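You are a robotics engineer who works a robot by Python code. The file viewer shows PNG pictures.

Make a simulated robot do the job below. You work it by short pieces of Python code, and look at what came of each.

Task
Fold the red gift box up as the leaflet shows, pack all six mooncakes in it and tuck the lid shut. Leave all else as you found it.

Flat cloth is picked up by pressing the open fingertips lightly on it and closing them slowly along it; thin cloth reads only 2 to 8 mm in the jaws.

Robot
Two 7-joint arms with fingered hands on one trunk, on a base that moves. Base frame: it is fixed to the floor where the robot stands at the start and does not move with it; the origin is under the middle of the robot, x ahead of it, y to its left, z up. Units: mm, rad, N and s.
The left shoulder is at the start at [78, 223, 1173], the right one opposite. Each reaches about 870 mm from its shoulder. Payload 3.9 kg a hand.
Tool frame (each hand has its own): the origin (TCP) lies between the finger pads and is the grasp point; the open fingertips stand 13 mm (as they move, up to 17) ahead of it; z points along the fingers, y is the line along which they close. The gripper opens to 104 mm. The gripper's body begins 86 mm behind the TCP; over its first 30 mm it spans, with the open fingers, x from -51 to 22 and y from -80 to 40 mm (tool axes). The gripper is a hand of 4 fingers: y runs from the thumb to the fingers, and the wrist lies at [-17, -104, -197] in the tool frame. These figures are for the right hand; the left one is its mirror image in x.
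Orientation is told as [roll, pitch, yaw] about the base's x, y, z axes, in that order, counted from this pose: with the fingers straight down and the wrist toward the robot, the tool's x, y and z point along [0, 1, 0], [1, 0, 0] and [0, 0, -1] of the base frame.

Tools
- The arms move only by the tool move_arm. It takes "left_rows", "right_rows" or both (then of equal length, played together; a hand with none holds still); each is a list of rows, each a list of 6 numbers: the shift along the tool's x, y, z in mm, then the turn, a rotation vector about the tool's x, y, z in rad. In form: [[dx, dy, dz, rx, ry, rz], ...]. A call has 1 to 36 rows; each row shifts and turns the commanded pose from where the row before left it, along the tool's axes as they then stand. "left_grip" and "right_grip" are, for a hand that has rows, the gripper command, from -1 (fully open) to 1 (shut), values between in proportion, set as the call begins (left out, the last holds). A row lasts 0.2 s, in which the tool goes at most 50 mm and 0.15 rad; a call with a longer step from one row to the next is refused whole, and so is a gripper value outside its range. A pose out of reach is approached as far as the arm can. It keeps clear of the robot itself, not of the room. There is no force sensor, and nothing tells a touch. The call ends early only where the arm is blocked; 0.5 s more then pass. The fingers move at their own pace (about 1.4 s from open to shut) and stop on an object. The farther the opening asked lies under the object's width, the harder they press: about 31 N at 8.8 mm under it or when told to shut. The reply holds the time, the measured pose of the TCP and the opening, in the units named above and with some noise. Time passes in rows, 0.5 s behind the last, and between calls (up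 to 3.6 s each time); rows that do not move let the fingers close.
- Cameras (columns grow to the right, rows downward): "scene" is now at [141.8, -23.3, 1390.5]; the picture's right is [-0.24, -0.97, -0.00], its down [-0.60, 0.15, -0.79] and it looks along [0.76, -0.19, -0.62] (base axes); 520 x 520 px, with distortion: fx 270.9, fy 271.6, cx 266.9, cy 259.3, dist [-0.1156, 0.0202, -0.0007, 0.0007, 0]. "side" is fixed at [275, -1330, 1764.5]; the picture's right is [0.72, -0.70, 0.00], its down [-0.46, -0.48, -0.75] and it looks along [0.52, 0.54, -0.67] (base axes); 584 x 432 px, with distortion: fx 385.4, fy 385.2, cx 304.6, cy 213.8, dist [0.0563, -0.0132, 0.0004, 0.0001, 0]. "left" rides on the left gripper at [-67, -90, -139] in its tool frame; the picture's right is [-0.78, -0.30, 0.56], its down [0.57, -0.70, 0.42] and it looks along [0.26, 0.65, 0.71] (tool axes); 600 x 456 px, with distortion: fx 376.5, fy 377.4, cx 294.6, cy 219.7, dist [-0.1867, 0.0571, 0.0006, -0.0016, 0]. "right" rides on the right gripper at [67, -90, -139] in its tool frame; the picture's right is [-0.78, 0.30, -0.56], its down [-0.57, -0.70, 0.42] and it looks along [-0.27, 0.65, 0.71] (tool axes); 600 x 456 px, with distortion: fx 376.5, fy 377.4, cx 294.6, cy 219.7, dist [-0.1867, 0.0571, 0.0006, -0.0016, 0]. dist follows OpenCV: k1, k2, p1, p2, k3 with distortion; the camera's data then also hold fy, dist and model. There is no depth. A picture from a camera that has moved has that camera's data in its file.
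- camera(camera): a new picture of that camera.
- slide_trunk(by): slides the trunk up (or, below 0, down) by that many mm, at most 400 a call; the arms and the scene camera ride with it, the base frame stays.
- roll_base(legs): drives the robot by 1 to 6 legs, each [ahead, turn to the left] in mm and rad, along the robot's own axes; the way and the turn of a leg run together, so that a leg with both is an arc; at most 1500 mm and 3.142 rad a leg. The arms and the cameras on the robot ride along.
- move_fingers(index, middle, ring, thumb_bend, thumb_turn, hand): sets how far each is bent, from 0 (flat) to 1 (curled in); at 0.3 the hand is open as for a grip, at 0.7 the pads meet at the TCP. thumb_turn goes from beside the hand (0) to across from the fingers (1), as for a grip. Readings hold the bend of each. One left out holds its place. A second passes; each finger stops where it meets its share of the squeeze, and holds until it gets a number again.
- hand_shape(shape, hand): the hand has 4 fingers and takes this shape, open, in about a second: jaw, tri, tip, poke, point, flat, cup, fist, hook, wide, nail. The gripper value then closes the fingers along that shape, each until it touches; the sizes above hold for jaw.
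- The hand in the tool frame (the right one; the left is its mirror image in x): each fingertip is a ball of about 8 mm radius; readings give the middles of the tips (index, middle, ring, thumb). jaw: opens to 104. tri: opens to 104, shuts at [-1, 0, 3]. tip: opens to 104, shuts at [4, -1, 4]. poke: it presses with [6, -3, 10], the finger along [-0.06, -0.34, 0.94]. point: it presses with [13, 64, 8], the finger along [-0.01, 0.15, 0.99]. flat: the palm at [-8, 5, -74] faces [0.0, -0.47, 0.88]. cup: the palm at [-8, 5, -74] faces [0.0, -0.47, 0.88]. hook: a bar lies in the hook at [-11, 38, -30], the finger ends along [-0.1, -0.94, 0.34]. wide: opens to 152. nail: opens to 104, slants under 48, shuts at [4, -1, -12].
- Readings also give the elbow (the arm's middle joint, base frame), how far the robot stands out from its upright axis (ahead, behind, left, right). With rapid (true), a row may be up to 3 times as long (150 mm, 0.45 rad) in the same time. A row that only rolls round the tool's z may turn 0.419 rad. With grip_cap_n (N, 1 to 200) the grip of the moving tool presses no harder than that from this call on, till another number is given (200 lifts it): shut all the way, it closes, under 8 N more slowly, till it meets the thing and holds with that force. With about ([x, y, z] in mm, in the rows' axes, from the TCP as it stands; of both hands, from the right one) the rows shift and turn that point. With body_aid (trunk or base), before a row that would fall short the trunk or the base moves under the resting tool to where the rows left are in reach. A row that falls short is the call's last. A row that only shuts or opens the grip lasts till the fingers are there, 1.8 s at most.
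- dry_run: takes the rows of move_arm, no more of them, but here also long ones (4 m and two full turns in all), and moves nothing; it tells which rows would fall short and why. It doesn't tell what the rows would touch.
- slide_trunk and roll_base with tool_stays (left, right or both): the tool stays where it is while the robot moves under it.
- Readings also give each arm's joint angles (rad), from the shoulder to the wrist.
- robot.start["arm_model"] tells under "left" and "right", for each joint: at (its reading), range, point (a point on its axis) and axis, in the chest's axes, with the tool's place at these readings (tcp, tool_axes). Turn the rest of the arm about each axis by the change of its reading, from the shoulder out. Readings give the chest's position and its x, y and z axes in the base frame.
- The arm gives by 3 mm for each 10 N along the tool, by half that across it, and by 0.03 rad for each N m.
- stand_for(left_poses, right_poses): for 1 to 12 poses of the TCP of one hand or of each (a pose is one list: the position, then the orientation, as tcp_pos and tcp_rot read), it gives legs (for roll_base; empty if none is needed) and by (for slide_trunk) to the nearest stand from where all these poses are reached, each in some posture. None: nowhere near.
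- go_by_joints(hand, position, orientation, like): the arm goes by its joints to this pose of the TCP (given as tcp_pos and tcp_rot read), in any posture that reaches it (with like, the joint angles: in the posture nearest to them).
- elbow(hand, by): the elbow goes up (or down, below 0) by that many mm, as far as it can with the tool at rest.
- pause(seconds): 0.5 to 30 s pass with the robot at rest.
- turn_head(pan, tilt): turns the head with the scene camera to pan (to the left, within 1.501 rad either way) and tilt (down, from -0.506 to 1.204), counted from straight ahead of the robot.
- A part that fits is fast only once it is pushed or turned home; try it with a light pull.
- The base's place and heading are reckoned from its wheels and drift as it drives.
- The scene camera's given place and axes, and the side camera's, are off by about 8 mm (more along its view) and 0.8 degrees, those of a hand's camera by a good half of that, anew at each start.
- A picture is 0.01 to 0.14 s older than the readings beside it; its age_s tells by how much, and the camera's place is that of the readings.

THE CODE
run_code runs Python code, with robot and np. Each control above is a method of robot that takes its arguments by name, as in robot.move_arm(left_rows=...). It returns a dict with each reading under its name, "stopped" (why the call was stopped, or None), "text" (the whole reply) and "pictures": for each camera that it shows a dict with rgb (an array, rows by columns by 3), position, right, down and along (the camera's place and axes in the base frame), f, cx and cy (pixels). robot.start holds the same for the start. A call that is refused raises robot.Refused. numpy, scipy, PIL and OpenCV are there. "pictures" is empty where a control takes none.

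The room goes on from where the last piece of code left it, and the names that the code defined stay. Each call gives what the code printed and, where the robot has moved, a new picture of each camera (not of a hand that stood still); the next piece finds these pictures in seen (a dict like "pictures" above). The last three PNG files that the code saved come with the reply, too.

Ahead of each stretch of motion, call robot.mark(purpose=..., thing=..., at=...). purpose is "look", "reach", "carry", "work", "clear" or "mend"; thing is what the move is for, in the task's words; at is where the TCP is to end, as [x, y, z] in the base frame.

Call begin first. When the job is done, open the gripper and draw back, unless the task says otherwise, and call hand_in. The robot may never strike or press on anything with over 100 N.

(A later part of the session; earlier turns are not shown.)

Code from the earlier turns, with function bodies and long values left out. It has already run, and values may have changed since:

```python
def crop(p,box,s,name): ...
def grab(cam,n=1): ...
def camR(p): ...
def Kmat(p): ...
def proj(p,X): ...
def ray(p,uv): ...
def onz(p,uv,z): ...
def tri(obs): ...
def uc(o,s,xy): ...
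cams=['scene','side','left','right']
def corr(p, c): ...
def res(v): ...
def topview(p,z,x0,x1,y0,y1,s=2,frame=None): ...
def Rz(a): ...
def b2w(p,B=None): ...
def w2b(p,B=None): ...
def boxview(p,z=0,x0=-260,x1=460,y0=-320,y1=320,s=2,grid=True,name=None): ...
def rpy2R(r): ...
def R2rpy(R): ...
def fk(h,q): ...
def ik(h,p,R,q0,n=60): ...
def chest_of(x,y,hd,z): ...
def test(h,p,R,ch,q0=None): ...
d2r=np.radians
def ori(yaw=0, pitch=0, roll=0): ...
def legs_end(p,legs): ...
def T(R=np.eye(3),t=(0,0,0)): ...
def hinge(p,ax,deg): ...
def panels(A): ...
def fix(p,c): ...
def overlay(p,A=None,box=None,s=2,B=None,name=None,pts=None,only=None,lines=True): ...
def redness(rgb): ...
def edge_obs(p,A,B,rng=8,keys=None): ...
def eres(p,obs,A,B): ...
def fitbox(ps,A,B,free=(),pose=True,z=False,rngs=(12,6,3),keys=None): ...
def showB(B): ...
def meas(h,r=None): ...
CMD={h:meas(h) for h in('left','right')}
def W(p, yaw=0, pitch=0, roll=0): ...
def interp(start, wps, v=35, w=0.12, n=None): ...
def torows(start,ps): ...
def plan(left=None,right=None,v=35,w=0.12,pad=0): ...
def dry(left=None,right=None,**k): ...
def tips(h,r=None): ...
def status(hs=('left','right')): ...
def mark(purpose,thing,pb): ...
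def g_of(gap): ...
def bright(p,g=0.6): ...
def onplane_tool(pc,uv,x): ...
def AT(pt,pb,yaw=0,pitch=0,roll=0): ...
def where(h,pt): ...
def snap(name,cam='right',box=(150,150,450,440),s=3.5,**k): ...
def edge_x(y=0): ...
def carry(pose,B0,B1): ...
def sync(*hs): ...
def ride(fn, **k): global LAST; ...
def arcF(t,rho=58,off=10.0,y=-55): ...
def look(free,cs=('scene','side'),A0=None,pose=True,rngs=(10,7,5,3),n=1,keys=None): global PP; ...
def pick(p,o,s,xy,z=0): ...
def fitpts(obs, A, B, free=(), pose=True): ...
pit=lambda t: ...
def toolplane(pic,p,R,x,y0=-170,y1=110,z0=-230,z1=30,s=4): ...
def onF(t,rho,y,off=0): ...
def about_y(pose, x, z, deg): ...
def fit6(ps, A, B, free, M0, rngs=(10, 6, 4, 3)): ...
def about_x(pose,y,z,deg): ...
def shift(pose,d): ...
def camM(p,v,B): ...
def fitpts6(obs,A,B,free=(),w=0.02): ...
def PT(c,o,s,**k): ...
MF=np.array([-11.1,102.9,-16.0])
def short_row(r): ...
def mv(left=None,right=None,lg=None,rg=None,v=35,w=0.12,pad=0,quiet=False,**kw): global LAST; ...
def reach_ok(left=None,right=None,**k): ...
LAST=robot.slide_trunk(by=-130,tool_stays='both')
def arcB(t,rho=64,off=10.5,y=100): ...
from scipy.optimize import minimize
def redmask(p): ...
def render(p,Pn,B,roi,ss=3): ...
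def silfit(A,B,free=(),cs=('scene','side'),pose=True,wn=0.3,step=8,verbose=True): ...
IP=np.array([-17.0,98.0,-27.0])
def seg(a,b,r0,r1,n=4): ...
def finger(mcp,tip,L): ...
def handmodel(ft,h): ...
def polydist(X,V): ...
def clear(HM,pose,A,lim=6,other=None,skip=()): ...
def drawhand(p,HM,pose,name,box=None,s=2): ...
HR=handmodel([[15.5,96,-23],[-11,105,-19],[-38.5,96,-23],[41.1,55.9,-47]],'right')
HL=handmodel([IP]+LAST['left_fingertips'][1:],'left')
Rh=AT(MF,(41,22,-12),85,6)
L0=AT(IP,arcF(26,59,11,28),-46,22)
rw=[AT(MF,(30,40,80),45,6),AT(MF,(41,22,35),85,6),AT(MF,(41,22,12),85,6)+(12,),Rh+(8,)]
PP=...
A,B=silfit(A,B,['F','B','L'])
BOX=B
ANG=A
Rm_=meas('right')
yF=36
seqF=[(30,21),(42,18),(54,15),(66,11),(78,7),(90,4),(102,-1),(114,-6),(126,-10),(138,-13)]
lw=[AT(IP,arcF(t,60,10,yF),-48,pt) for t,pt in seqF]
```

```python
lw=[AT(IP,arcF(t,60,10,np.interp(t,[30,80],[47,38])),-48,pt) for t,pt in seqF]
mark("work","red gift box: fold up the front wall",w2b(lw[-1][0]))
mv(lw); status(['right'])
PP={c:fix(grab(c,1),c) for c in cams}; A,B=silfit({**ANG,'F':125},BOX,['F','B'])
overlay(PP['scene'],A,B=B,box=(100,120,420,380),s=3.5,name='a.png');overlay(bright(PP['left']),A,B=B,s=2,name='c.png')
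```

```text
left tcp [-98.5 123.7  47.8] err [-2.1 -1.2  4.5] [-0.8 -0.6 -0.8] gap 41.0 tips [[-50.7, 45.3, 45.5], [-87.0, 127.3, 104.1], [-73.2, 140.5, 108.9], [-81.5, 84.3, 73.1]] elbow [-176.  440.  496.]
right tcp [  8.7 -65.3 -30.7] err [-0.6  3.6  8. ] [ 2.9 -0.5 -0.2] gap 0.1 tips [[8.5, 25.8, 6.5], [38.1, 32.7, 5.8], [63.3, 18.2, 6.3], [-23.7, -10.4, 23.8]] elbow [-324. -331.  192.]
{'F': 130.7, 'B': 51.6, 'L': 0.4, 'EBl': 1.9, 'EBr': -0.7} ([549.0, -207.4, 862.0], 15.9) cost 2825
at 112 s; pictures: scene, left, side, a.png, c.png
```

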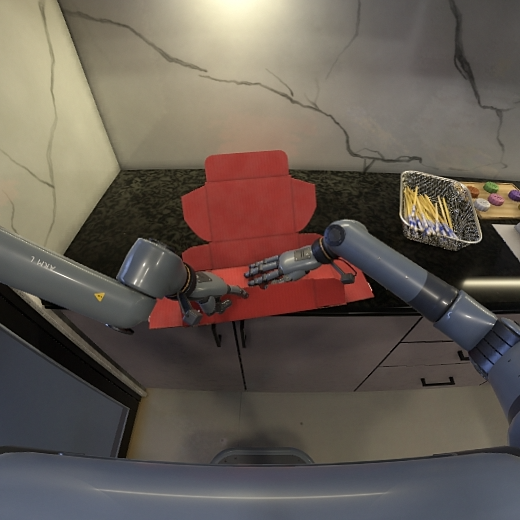

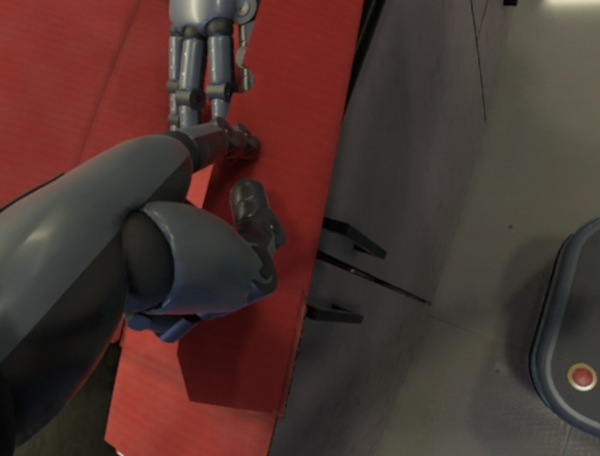

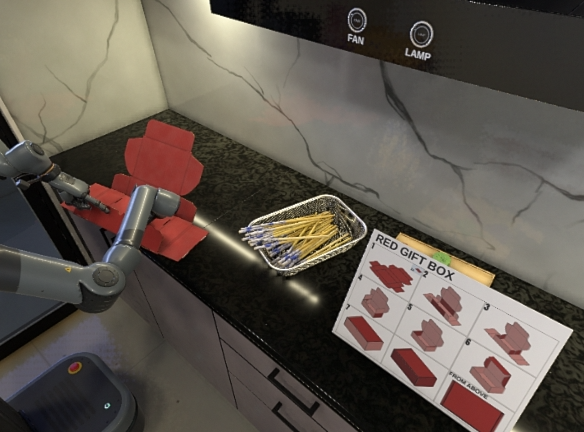

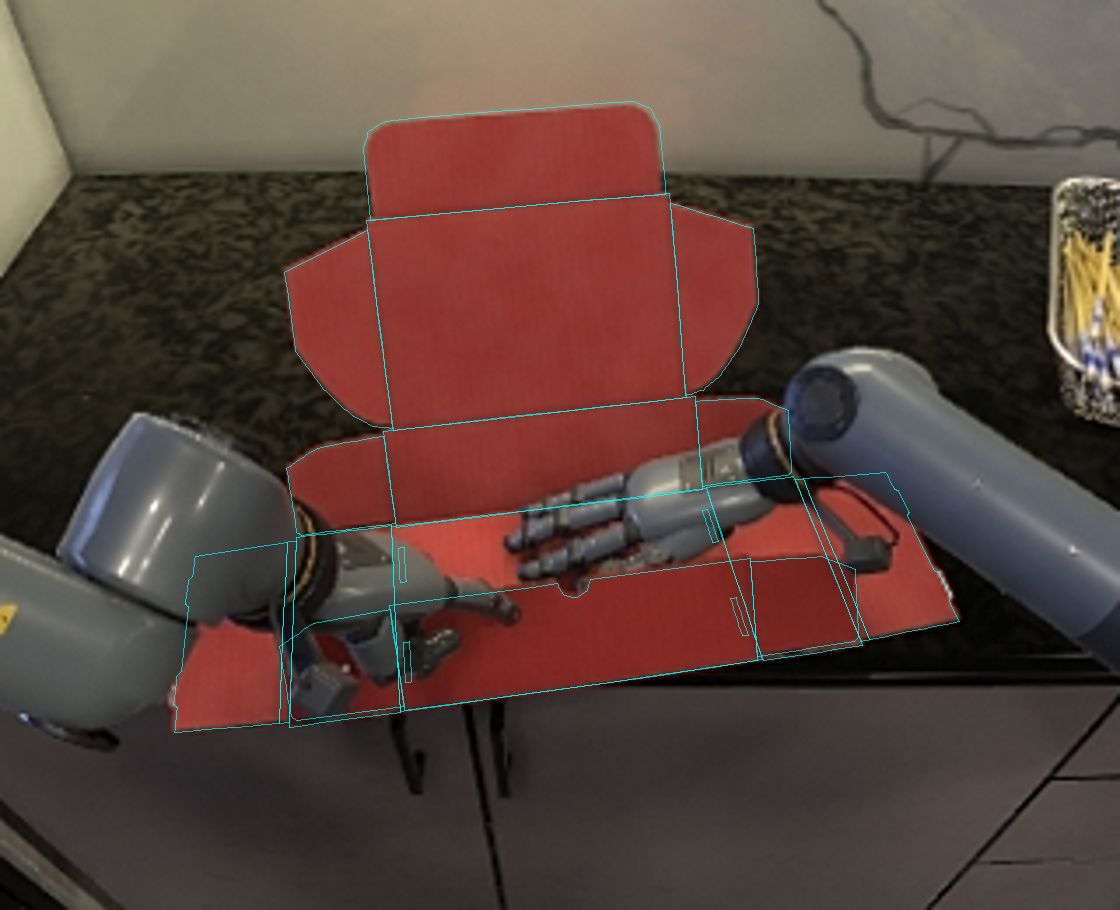

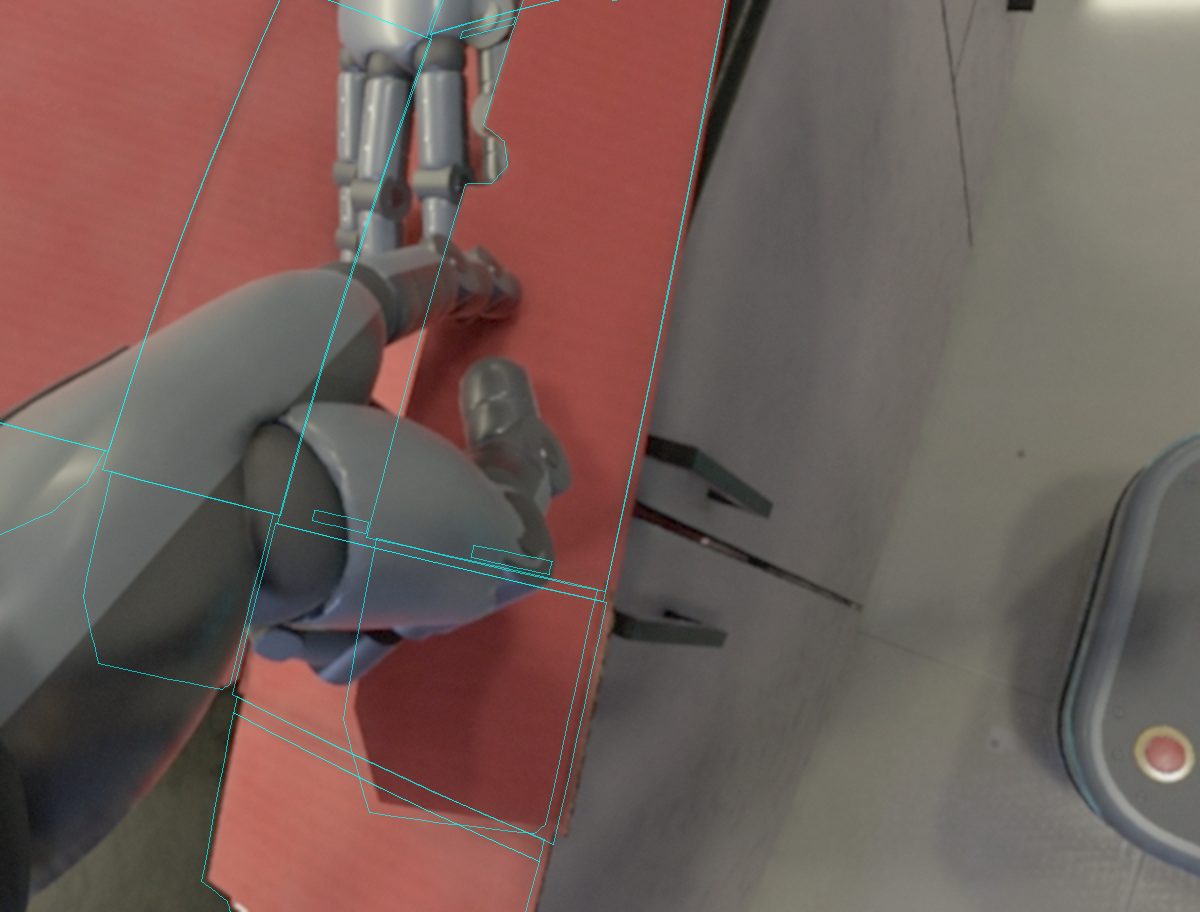

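```python
BOX=B
LAST=robot.pause(seconds=5)
seq=[(122,-8),(106,-3),(90,3),(74,8),(58,12),(46,14)]
lw=[AT(IP,arcF(t,60,10,np.interp(t,[46,90],[60,40])),np.interp(t,[46,100],[-52,-48]),pt) for t,pt in seq]
mark("clear","red gift box: let the front wall settle",w2b(lw[-1][0]))
if reach_ok(lw): mv(lw)
PP={c:fix(grab(c,1),c) for c in cams}; A,B=silfit({**ANG,'F':65},BOX,['F','B'])
overlay(PP['scene'],A,B=B,box=(100,120,420,380),s=3.5,name='a.png');overlay(bright(PP['left']),A,B=B,s=2,name='c.png');overlay(bright(PP['right']),A,B=B,s=2,name='b.png')
print(LAST['left_joint angles'])
```

```text
left tcp [-168.4  138.5  -14.9] err [ 0.6 -1.8 -1.2] [-0.1 -0.4 -0.1] gap 44.6 tips [[-128.9, 60.6, 29.8], [-172.7, 161.3, 37.8], [-159.6, 175.2, 41.9], [-163.3, 110.2, 25.8]] elbow [-241.  532.  368.]
{'F': 69.0, 'B': 51.5, 'L': 0.4, 'EBl': 1.9, 'EBr': -0.7} ([549.6, -206.2, 862.0], 15.77) cost 2031
[1.068, 1.463, -2.166, 2.346, -0.916, -0.572, 2.037]
at 119 s; pictures: scene, left, side, a.png, c.png, b.png
```

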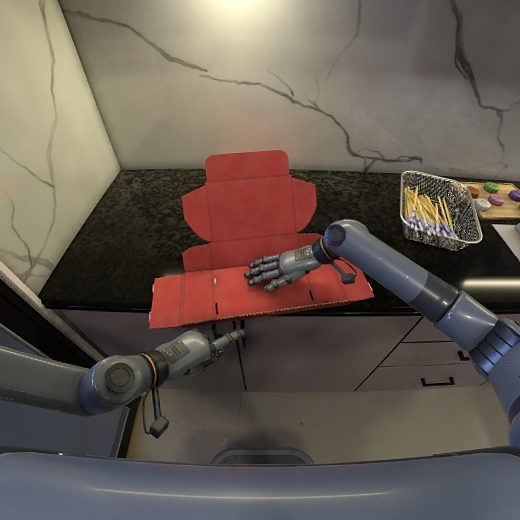

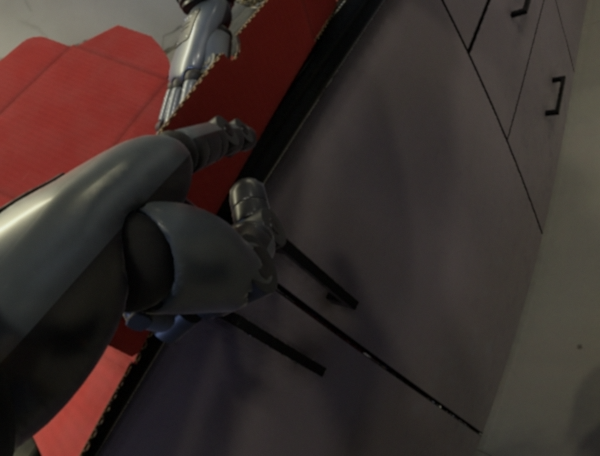

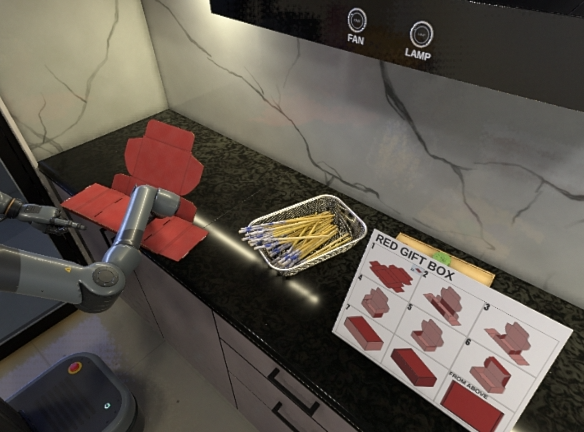

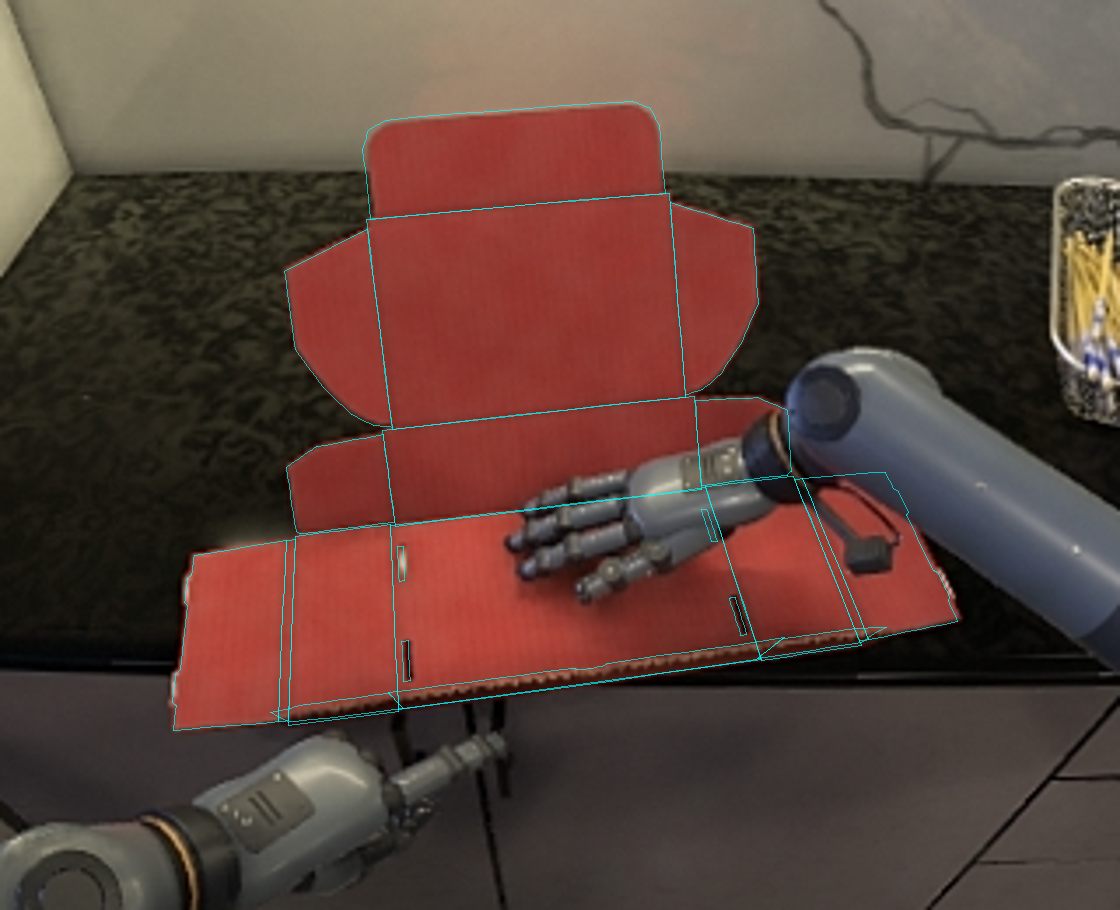

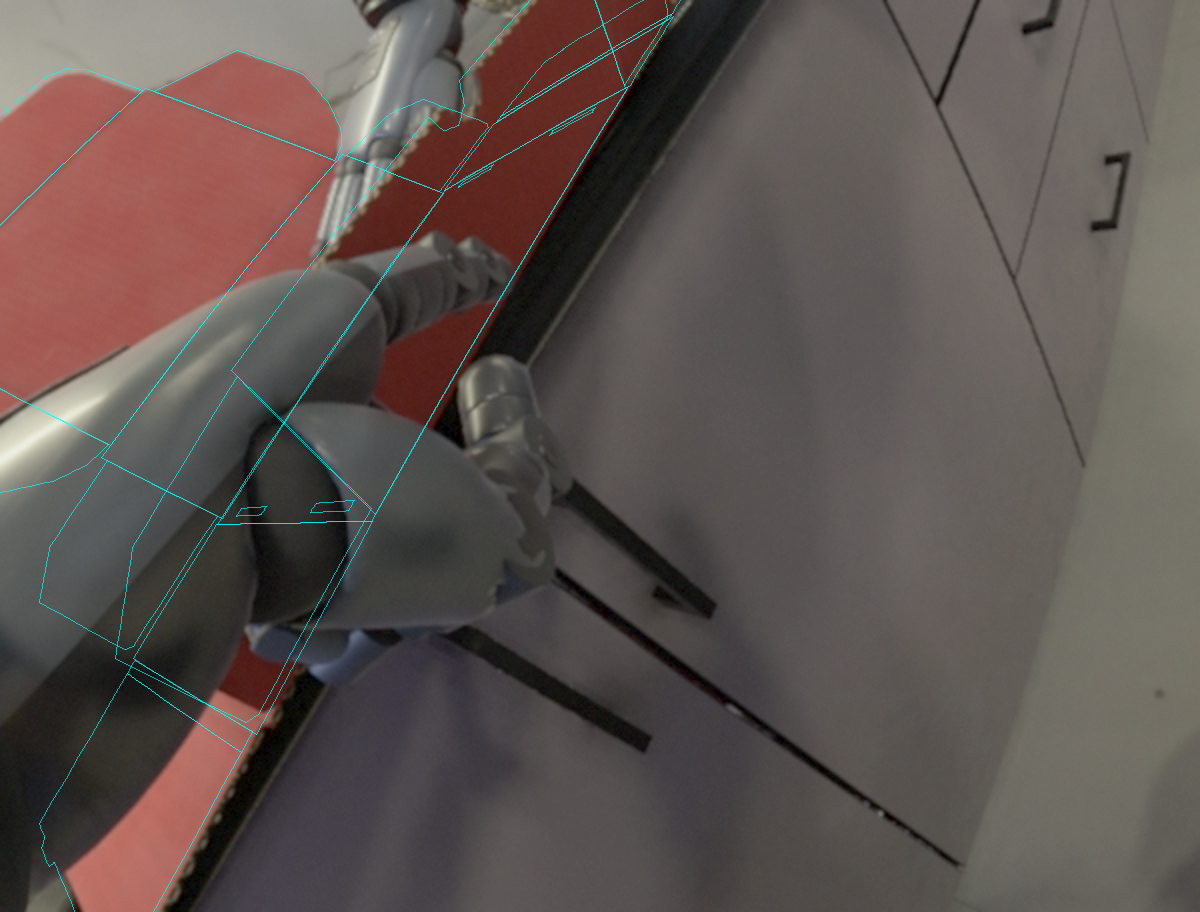

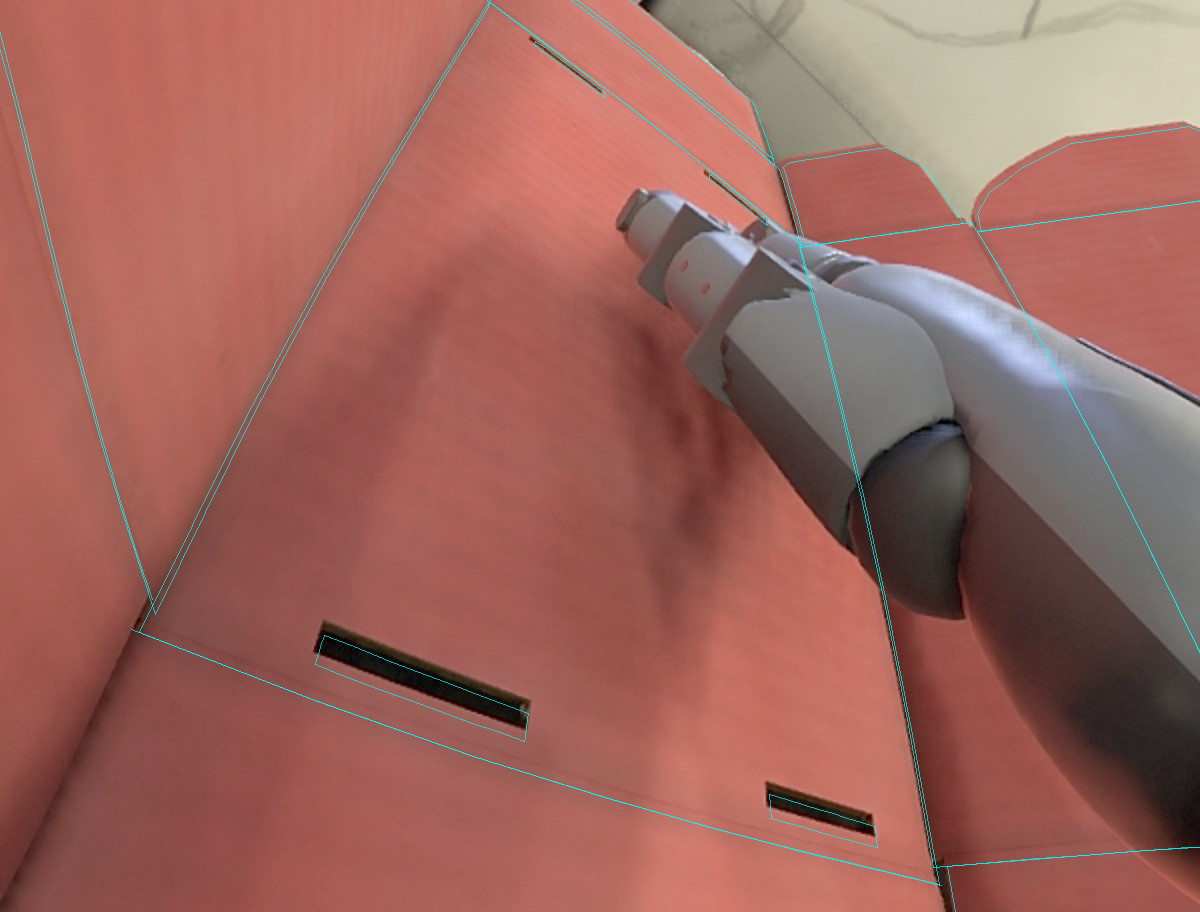

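```python
BOX=B; ANG=A
print(BOX,ANG)
import inspect
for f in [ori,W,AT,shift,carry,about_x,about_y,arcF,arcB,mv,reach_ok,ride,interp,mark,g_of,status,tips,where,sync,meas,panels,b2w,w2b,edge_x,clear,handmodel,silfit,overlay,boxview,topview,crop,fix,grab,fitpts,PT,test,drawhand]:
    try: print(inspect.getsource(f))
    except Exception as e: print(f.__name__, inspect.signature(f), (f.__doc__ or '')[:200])
PP={c:fix(grab(c,1),c) for c in cams}
from PIL import Image
for c in ['scene','side','left']:
    Image.fromarray(PP[c]['rgb'].astype(np.uint8)).resize((PP[c]['rgb'].shape[1]*2,PP[c]['rgb'].shape[0]*2),Image.LANCZOS).save(f'/tmp/{c}.png')
```

```text
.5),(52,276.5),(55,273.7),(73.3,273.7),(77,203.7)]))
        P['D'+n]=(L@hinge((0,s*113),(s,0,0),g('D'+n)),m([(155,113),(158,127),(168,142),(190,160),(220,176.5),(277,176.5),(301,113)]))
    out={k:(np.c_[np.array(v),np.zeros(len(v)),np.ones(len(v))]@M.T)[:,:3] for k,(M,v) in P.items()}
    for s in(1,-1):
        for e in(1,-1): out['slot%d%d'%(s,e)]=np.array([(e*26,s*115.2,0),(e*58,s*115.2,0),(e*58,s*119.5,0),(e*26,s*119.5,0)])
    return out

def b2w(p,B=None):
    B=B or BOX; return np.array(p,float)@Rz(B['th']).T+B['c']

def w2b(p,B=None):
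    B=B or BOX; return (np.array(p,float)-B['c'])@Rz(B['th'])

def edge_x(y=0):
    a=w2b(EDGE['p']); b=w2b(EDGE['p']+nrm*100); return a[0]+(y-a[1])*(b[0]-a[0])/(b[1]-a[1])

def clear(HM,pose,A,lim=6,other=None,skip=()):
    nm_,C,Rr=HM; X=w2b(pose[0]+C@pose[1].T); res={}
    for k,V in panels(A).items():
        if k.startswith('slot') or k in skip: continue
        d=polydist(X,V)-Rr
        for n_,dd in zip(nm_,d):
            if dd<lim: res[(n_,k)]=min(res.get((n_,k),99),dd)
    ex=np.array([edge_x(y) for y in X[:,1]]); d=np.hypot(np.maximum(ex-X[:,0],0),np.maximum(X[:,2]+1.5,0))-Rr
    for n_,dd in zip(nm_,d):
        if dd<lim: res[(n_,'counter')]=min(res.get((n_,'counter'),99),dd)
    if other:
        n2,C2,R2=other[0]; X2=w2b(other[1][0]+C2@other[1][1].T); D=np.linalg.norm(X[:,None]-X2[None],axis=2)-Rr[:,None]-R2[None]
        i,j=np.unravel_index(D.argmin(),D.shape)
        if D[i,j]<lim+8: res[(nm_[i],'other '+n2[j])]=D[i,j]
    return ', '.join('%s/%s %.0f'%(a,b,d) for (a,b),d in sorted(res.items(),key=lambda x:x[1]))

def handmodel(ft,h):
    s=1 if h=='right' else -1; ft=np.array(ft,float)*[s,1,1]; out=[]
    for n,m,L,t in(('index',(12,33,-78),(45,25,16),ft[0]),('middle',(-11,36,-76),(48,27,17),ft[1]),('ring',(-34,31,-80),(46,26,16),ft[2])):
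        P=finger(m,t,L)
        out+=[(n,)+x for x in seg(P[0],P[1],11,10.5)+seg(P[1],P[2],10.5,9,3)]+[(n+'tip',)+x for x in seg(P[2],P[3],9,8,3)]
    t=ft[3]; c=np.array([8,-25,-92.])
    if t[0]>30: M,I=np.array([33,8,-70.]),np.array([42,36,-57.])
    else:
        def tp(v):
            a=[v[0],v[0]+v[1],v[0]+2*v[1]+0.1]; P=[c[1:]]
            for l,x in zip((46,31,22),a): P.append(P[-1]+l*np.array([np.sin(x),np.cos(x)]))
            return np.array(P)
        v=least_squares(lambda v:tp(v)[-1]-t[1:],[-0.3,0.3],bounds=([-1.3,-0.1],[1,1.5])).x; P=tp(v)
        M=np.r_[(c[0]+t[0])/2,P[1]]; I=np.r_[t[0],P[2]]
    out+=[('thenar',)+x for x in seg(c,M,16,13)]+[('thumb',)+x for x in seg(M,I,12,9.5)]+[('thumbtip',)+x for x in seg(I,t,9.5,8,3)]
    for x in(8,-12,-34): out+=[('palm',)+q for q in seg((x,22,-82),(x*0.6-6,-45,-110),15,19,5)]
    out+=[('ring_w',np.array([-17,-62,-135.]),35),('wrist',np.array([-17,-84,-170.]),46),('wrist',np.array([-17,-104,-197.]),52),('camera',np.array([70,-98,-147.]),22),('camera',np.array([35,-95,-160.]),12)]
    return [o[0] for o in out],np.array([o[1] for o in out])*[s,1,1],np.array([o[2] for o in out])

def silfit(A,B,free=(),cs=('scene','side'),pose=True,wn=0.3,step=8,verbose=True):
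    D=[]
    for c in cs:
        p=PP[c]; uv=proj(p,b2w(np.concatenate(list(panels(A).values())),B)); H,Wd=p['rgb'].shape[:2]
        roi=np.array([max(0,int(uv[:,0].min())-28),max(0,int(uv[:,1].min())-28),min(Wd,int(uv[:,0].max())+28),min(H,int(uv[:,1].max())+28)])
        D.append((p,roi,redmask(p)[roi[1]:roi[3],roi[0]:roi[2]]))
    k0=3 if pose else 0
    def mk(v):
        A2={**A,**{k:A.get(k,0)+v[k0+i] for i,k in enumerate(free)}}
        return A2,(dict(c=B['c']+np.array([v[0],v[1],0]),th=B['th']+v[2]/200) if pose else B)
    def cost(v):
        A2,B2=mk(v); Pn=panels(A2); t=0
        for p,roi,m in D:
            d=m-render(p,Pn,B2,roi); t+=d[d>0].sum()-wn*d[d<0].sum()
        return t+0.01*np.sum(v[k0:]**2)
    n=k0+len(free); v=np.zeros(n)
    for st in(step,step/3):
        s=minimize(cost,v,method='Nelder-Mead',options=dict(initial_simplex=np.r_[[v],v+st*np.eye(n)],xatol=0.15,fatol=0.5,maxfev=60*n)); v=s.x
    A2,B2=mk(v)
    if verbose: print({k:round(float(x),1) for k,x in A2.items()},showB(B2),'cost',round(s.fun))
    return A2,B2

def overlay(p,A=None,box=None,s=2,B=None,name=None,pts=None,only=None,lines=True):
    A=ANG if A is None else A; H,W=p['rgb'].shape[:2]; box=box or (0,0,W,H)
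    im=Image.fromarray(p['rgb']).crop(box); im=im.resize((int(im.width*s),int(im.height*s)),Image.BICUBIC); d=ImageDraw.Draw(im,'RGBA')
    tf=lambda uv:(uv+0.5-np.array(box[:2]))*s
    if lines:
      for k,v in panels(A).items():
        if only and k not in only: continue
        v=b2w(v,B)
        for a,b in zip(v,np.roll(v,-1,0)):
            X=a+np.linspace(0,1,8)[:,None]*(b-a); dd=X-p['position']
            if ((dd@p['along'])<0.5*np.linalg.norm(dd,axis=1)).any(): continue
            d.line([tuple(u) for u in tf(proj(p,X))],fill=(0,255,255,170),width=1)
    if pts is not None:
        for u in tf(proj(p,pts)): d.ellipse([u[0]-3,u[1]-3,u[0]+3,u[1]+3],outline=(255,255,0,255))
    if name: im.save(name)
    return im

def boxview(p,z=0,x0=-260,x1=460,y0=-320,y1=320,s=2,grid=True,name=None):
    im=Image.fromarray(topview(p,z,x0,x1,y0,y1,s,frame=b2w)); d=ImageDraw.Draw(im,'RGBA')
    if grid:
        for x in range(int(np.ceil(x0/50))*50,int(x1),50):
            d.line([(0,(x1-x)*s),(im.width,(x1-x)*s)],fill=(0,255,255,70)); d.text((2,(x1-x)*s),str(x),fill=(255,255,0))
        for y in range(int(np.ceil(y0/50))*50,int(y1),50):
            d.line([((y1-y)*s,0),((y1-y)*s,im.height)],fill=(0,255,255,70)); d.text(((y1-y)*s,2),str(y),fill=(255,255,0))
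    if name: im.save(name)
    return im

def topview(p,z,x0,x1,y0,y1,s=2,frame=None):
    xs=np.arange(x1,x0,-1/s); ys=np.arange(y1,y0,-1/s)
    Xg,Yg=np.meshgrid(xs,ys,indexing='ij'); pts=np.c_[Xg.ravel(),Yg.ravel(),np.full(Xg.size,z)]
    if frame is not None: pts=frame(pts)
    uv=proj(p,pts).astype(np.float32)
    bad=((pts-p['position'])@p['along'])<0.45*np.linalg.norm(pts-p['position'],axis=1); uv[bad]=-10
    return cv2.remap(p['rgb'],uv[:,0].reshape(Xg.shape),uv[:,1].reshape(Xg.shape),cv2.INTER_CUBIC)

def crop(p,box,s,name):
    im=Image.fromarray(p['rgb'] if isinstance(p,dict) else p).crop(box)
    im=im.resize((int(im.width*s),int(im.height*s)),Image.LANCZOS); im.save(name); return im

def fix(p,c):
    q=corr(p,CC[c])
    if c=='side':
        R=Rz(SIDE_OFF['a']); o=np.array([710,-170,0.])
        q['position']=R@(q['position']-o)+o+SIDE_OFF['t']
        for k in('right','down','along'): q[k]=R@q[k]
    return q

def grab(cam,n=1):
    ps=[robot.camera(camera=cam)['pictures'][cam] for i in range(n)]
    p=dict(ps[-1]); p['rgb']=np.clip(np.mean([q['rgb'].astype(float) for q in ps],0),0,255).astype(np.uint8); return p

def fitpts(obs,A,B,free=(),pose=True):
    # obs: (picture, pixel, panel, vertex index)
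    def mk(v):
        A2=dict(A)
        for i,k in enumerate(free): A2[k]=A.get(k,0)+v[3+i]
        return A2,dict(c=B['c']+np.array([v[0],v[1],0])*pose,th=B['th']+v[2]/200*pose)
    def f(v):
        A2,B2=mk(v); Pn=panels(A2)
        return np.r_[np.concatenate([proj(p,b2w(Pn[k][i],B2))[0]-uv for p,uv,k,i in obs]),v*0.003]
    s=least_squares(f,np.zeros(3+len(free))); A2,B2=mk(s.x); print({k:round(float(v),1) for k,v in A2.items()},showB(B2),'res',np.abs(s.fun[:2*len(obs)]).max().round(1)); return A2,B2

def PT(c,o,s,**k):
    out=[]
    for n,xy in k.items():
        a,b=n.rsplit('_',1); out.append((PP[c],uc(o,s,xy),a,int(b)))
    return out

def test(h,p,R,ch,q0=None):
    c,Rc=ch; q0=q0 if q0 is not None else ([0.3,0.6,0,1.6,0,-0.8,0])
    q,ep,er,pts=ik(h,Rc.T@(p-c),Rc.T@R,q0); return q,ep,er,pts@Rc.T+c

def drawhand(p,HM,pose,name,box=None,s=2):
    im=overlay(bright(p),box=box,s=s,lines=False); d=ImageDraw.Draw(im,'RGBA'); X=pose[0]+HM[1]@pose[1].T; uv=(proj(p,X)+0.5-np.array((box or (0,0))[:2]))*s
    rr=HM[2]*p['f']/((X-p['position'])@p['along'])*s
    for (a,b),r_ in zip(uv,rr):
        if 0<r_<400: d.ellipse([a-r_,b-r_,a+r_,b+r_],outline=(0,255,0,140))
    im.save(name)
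at 119 s; pictures: scene.png, side.png, left.png
```

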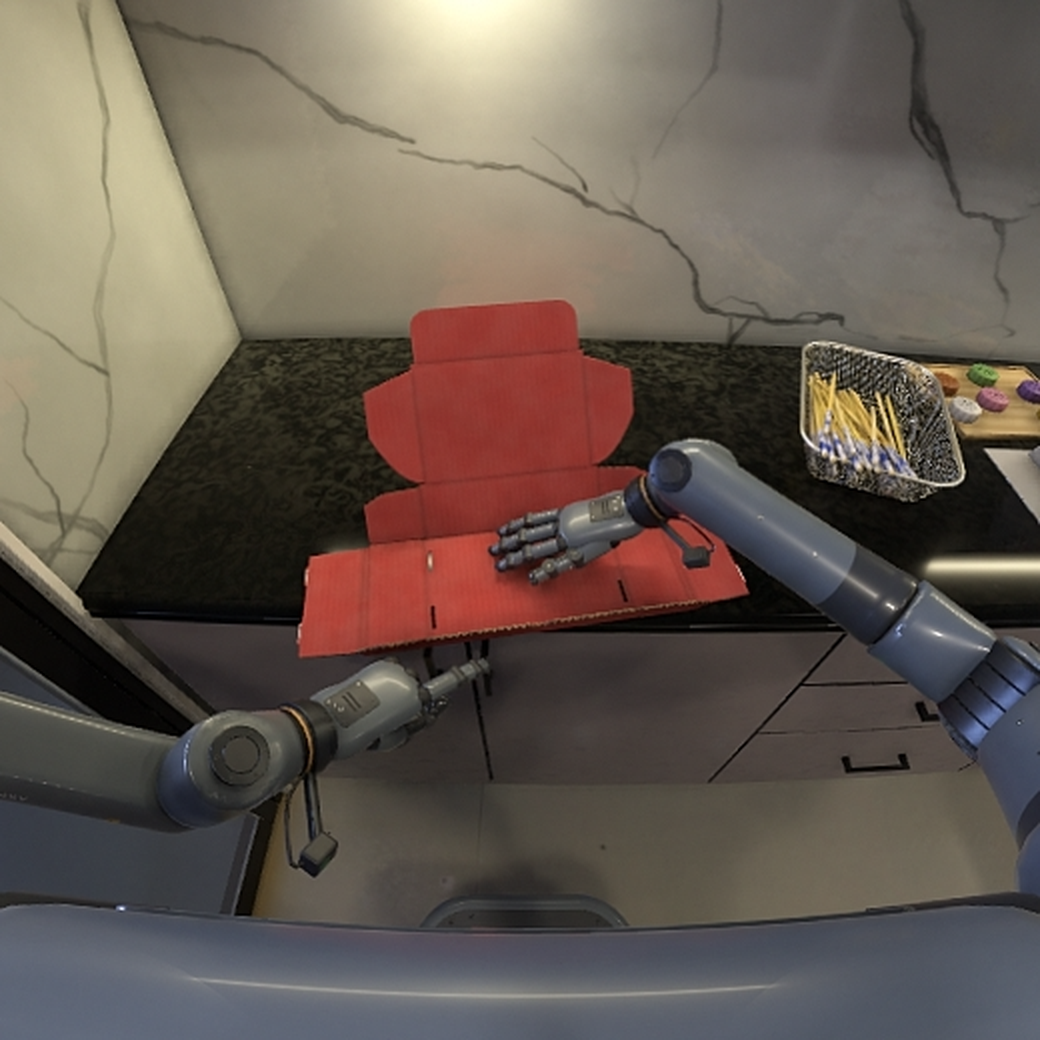

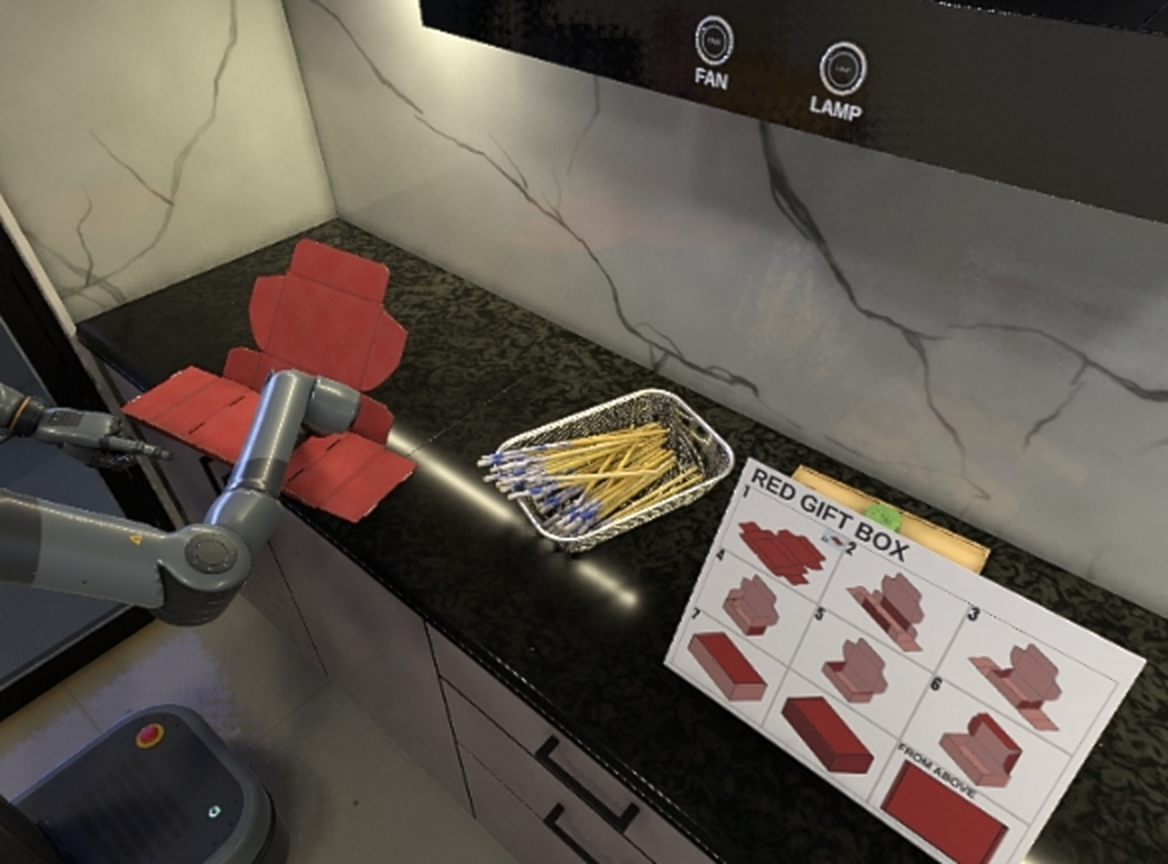

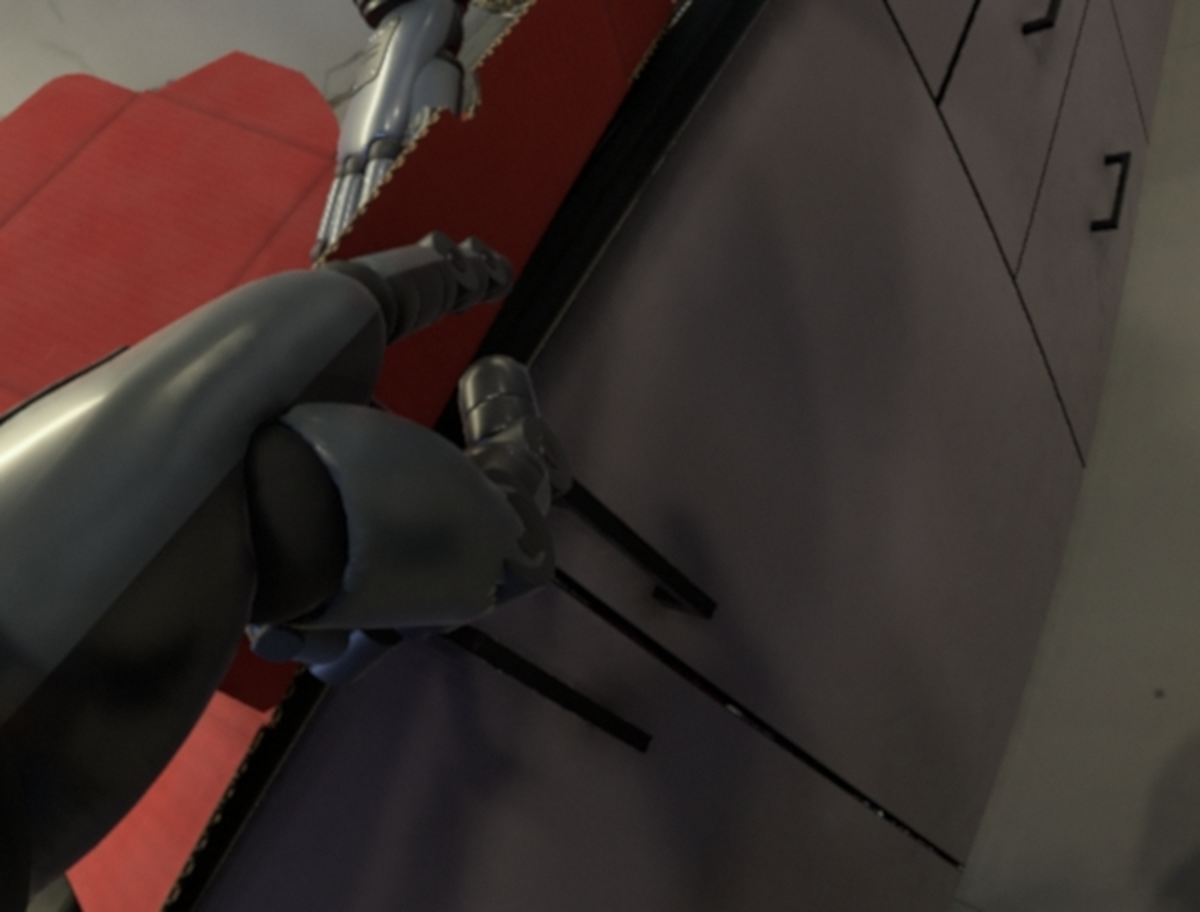

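```python
print(BOX,ANG)
status()
```

```text
{'c': array([ 549.6, -206.2,  862. ]), 'th': np.float64(0.2752418427395449)} {'F': np.float64(69.03993496136744), 'B': np.float64(51.52847104206298), 'L': np.float64(0.43706503163318805), 'EBl': np.float64(1.8850604193910825), 'EBr': np.float64(-0.6903989336616274)}
left tcp [-169.6  137.   -14.9] err [ 0.6 -1.8 -1.2] [-0.1 -0.4 -0.1] gap 44.6 tips [[-130.0, 59.3, 29.8], [-174.0, 159.8, 37.8], [-160.9, 173.8, 41.9], [-164.5, 108.8, 25.8]] elbow [-243.  531.  368.]
right tcp [  9.3 -65.  -30.7] err [-0.5  3.7  8. ] [ 3.1 -0.4 -0.2] gap 0.1 tips [[7.4, 27.5, 8.0], [37.8, 31.8, 4.8], [63.2, 18.6, 8.2], [-24.4, -10.2, 23.7]] elbow [-322. -331.  188.]
at 119 s; pictures: none, as the robot has not moved
```

```python
import time
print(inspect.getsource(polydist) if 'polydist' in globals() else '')
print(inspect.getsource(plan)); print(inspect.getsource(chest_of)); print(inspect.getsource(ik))
def earpt(wall,s,Wd,E,rho,r,off):
    a=d2r(Wd); e=d2r(E); sg=-1 if wall=='F' else 1
    rd=np.array([sg*np.cos(a),0,np.sin(a)]); n=np.array([-sg*np.sin(a),0,np.cos(a)]); y=np.array([0,s,0.])
    return np.array([-79 if wall=='F' else 79.5,s*120.6,-0.8])+rho*rd+r*(y*np.cos(e)+n*np.sin(e))+off*(y*np.sin(e)-n*np.cos(e))
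for yaw,pit in[(-60,-5),(-60,-20),(-75,-15),(-75,-30),(-90,-15)]:
    print(yaw,pit)
    for E in(0,45,90,120,150,160):
        A=dict(ANG,EFl=E,F=69)
        print('  ',E,earpt('F',1,69,E,42,55,10).round(),clear(HL,AT(IP,earpt('F',1,69,E,42,55,10),yaw,pit),A,other=(HR,meas('right'))))
print(LAST.keys())
```

```text
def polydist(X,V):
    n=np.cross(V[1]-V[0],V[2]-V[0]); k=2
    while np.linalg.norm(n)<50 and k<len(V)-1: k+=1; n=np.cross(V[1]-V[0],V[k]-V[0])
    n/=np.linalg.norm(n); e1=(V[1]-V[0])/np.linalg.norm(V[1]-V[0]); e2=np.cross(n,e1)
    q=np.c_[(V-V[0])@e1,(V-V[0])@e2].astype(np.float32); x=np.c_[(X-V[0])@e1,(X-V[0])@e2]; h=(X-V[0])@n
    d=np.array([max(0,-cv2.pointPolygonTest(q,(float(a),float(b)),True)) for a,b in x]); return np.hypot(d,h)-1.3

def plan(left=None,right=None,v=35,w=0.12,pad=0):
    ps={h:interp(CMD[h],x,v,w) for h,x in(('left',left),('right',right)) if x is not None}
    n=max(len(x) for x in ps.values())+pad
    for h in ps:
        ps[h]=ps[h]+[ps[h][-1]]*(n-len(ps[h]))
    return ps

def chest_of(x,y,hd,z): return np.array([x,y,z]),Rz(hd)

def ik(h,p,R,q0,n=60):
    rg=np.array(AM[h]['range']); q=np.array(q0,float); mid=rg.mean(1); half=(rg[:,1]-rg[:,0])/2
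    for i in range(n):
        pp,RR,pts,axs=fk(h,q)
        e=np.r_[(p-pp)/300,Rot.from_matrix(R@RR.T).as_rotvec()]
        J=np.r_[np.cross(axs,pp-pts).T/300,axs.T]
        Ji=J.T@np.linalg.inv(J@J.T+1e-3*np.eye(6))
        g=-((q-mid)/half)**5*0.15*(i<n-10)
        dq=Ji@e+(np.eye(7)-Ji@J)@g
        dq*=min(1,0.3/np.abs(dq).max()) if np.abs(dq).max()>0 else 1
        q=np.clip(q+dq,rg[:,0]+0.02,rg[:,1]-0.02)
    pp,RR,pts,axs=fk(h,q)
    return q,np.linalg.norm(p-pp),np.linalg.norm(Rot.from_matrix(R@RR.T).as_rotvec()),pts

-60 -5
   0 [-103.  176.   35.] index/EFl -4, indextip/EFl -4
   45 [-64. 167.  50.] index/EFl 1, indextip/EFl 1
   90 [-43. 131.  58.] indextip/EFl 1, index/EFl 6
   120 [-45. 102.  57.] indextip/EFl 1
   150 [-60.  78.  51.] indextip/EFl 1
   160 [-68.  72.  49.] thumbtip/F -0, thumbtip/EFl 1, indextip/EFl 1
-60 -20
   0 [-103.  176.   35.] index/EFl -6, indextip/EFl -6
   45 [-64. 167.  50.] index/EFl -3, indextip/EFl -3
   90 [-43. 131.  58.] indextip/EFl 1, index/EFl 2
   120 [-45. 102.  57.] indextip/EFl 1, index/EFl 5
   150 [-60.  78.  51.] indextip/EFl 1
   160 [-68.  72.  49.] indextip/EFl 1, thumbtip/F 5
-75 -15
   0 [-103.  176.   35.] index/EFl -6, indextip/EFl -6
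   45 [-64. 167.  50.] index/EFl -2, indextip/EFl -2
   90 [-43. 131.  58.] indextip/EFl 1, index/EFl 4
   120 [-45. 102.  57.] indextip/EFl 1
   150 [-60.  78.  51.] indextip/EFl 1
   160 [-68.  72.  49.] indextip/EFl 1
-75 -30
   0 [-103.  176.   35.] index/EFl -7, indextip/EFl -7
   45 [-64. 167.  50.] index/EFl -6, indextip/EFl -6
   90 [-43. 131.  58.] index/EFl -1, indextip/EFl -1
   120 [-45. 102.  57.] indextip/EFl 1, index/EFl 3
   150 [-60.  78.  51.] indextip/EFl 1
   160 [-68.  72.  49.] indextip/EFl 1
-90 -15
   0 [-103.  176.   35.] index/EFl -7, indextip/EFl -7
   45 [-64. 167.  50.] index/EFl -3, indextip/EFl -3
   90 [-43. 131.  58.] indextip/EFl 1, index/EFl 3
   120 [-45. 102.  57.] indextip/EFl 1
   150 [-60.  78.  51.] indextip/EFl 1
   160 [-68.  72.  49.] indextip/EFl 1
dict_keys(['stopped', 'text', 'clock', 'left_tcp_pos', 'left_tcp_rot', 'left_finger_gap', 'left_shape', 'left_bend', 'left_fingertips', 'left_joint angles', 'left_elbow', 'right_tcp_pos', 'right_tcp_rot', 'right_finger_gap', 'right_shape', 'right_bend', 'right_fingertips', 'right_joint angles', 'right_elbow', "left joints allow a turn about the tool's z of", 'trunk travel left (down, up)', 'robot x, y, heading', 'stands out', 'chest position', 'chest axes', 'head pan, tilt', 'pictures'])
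at 119 s; pictures: none, as the robot has not moved
```

```python
earb=np.array([(3,0),(3,71),(6,74.8),(55,74.8),(67.5,50.5),(70.5,0)],float)
eb=np.concatenate([a+np.linspace(0,1,10,endpoint=False)[:,None]*(b-a) for a,b in zip(earb[:-1],earb[1:])])
def earpts(wall,Wd,E):
    o=earpt(wall,1,Wd,E,0,0,0); return o+eb[:,:1]*(earpt(wall,1,Wd,E,1,0,0)-o)+eb[:,1:]*(earpt(wall,1,Wd,E,0,1,0)-o)
def sideline(S,I):
    P=[np.array([124,-0.8])]
    for l,a in((73,S),(6.7,S+I/2),(70,S+I)): P.append(P[-1]+l*np.array([np.cos(d2r(a)),np.sin(d2r(a))]))
    return np.array(P)
def pen(X,S,I):
    P=sideline(S,I); q=X[:,1:]; best=np.full(len(q),1e9); sg=np.ones(len(q)); end=np.zeros(len(q),bool)
    for k in range(3):
        d=P[k+1]-P[k]; L=np.linalg.norm(d); d=d/L; t=(q-P[k])@d; tc=np.clip(t,0,L); v=q-P[k]-tc[:,None]*d; ds=np.linalg.norm(v,axis=1)
        m=ds<best; best[m]=ds[m]; sg[m]=np.sign(v@np.array([-d[1],d[0]]))[m]; end[m]=((k==2)&(t>L)|(k==0)&(t<0))[m]
    p=np.maximum(2.4-best*sg,0); p[end]=0; p[(np.abs(X[:,0])>78)]=0; p[best>12]=0
    return p
def simroll(wall,W0,E0,path,k=120.,mg=0):
    x=np.array([W0,E0],float); out=[]
    Wr=W0+np.degrees(mg*np.cos(d2r(W0))/k)
    for S,I in path:
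        def en(v):
            e=0.5*k*d2r(v[0]-Wr)**2+mg*np.sin(d2r(v[0]))+0.5*k*0.28*d2r(v[1]-E0)**2
            return e+0.5*2*np.sum(pen(earpts(wall,*v),S,I)**2)+0.002*np.sum((v-x)**2)
        x=minimize(en,x,method='Nelder-Mead',options=dict(initial_simplex=np.r_[[x],x+1.5*np.eye(2)],xatol=0.05,fatol=1e-3)).x
        out.append((S,I,*x,pen(earpts(wall,*x),S,I).max()))
    return np.array(out)
def pth(*k):
    k=np.array(k,float); return np.concatenate([np.linspace(a,b,int(np.abs(b-a).max()/1.5)+1) for a,b in zip(k[:-1],k[1:])])
for nm,pa in(('upright first',pth((0,0),(90,0),(90,180))),('hook first',pth((0,0),(50,0),(65,80),(90,110),(90,180)))):
    for wall,W0,mg in(('F',69,6),('B',51,62),('B',65,62)):
        o=simroll(wall,W0,72,pa,mg=mg); print(nm,wall,W0); print(' ',' | '.join('%d,%d:%d,%d,%.0f'%tuple(r) for r in o[np.r_[np.arange(40,len(o),11),-1]]))
```

```text
upright first F 69
  60,0:68,76,0 | 76,0:68,83,0 | 90,1:69,89,0 | 90,18:69,90,0 | 90,34:71,92,0 | 90,51:73,93,0 | 90,67:77,91,0 | 90,84:78,92,0 | 90,100:80,92,0 | 90,117:81,92,0 | 90,133:82,92,0 | 90,150:85,89,0 | 90,166:85,89,0 | 90,180:86,89,0
upright first B 51
  60,0:51,72,0 | 76,0:50,80,0 | 90,1:51,89,0 | 90,18:53,92,0 | 90,34:53,95,0 | 90,51:54,100,0 | 90,67:54,108,0 | 90,84:56,125,0 | 90,100:36,130,0 | 90,117:46,151,0 | 90,133:64,142,0 | 90,150:75,130,0 | 90,166:81,131,12 | 90,180:90,127,11
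upright first B 65
  60,0:64,74,0 | 76,0:63,82,0 | 90,1:65,89,0 | 90,18:66,90,0 | 90,34:68,93,0 | 90,51:72,93,0 | 90,67:77,91,0 | 90,84:78,92,0 | 90,100:80,92,0 | 90,117:81,92,0 | 90,133:84,89,0 | 90,150:85,89,0 | 90,166:85,89,0 | 90,180:86,89,0
hook first F 69
  51,9:68,72,0 | 54,25:68,73,0 | 57,42:68,75,0 | 61,58:68,76,0 | 64,75:68,78,0 | 73,90:75,84,0 | 87,107:80,88,0 | 90,122:82,92,0 | 90,138:83,92,0 | 90,155:85,89,0 | 90,172:85,89,0 | 90,180:86,89,0
hook first B 51
  51,9:51,72,0 | 54,25:51,72,0 | 57,42:51,72,0 | 61,58:51,72,0 | 64,75:53,81,0 | 73,90:59,104,0 | 87,107:40,139,1 | 90,122:41,150,0 | 90,138:68,138,0 | 90,155:75,131,4 | 90,172:85,128,11 | 90,180:90,127,11
hook first B 65
  51,9:65,72,0 | 54,25:65,72,0 | 57,42:64,73,0 | 61,58:63,74,0 | 64,75:63,76,0 | 73,90:75,84,0 | 87,107:80,89,0 | 90,122:82,92,0 | 90,138:84,89,0 | 90,155:85,89,0 | 90,172:85,89,0 | 90,180:86,89,0
at 119 s; pictures: none, as the robot has not moved
```

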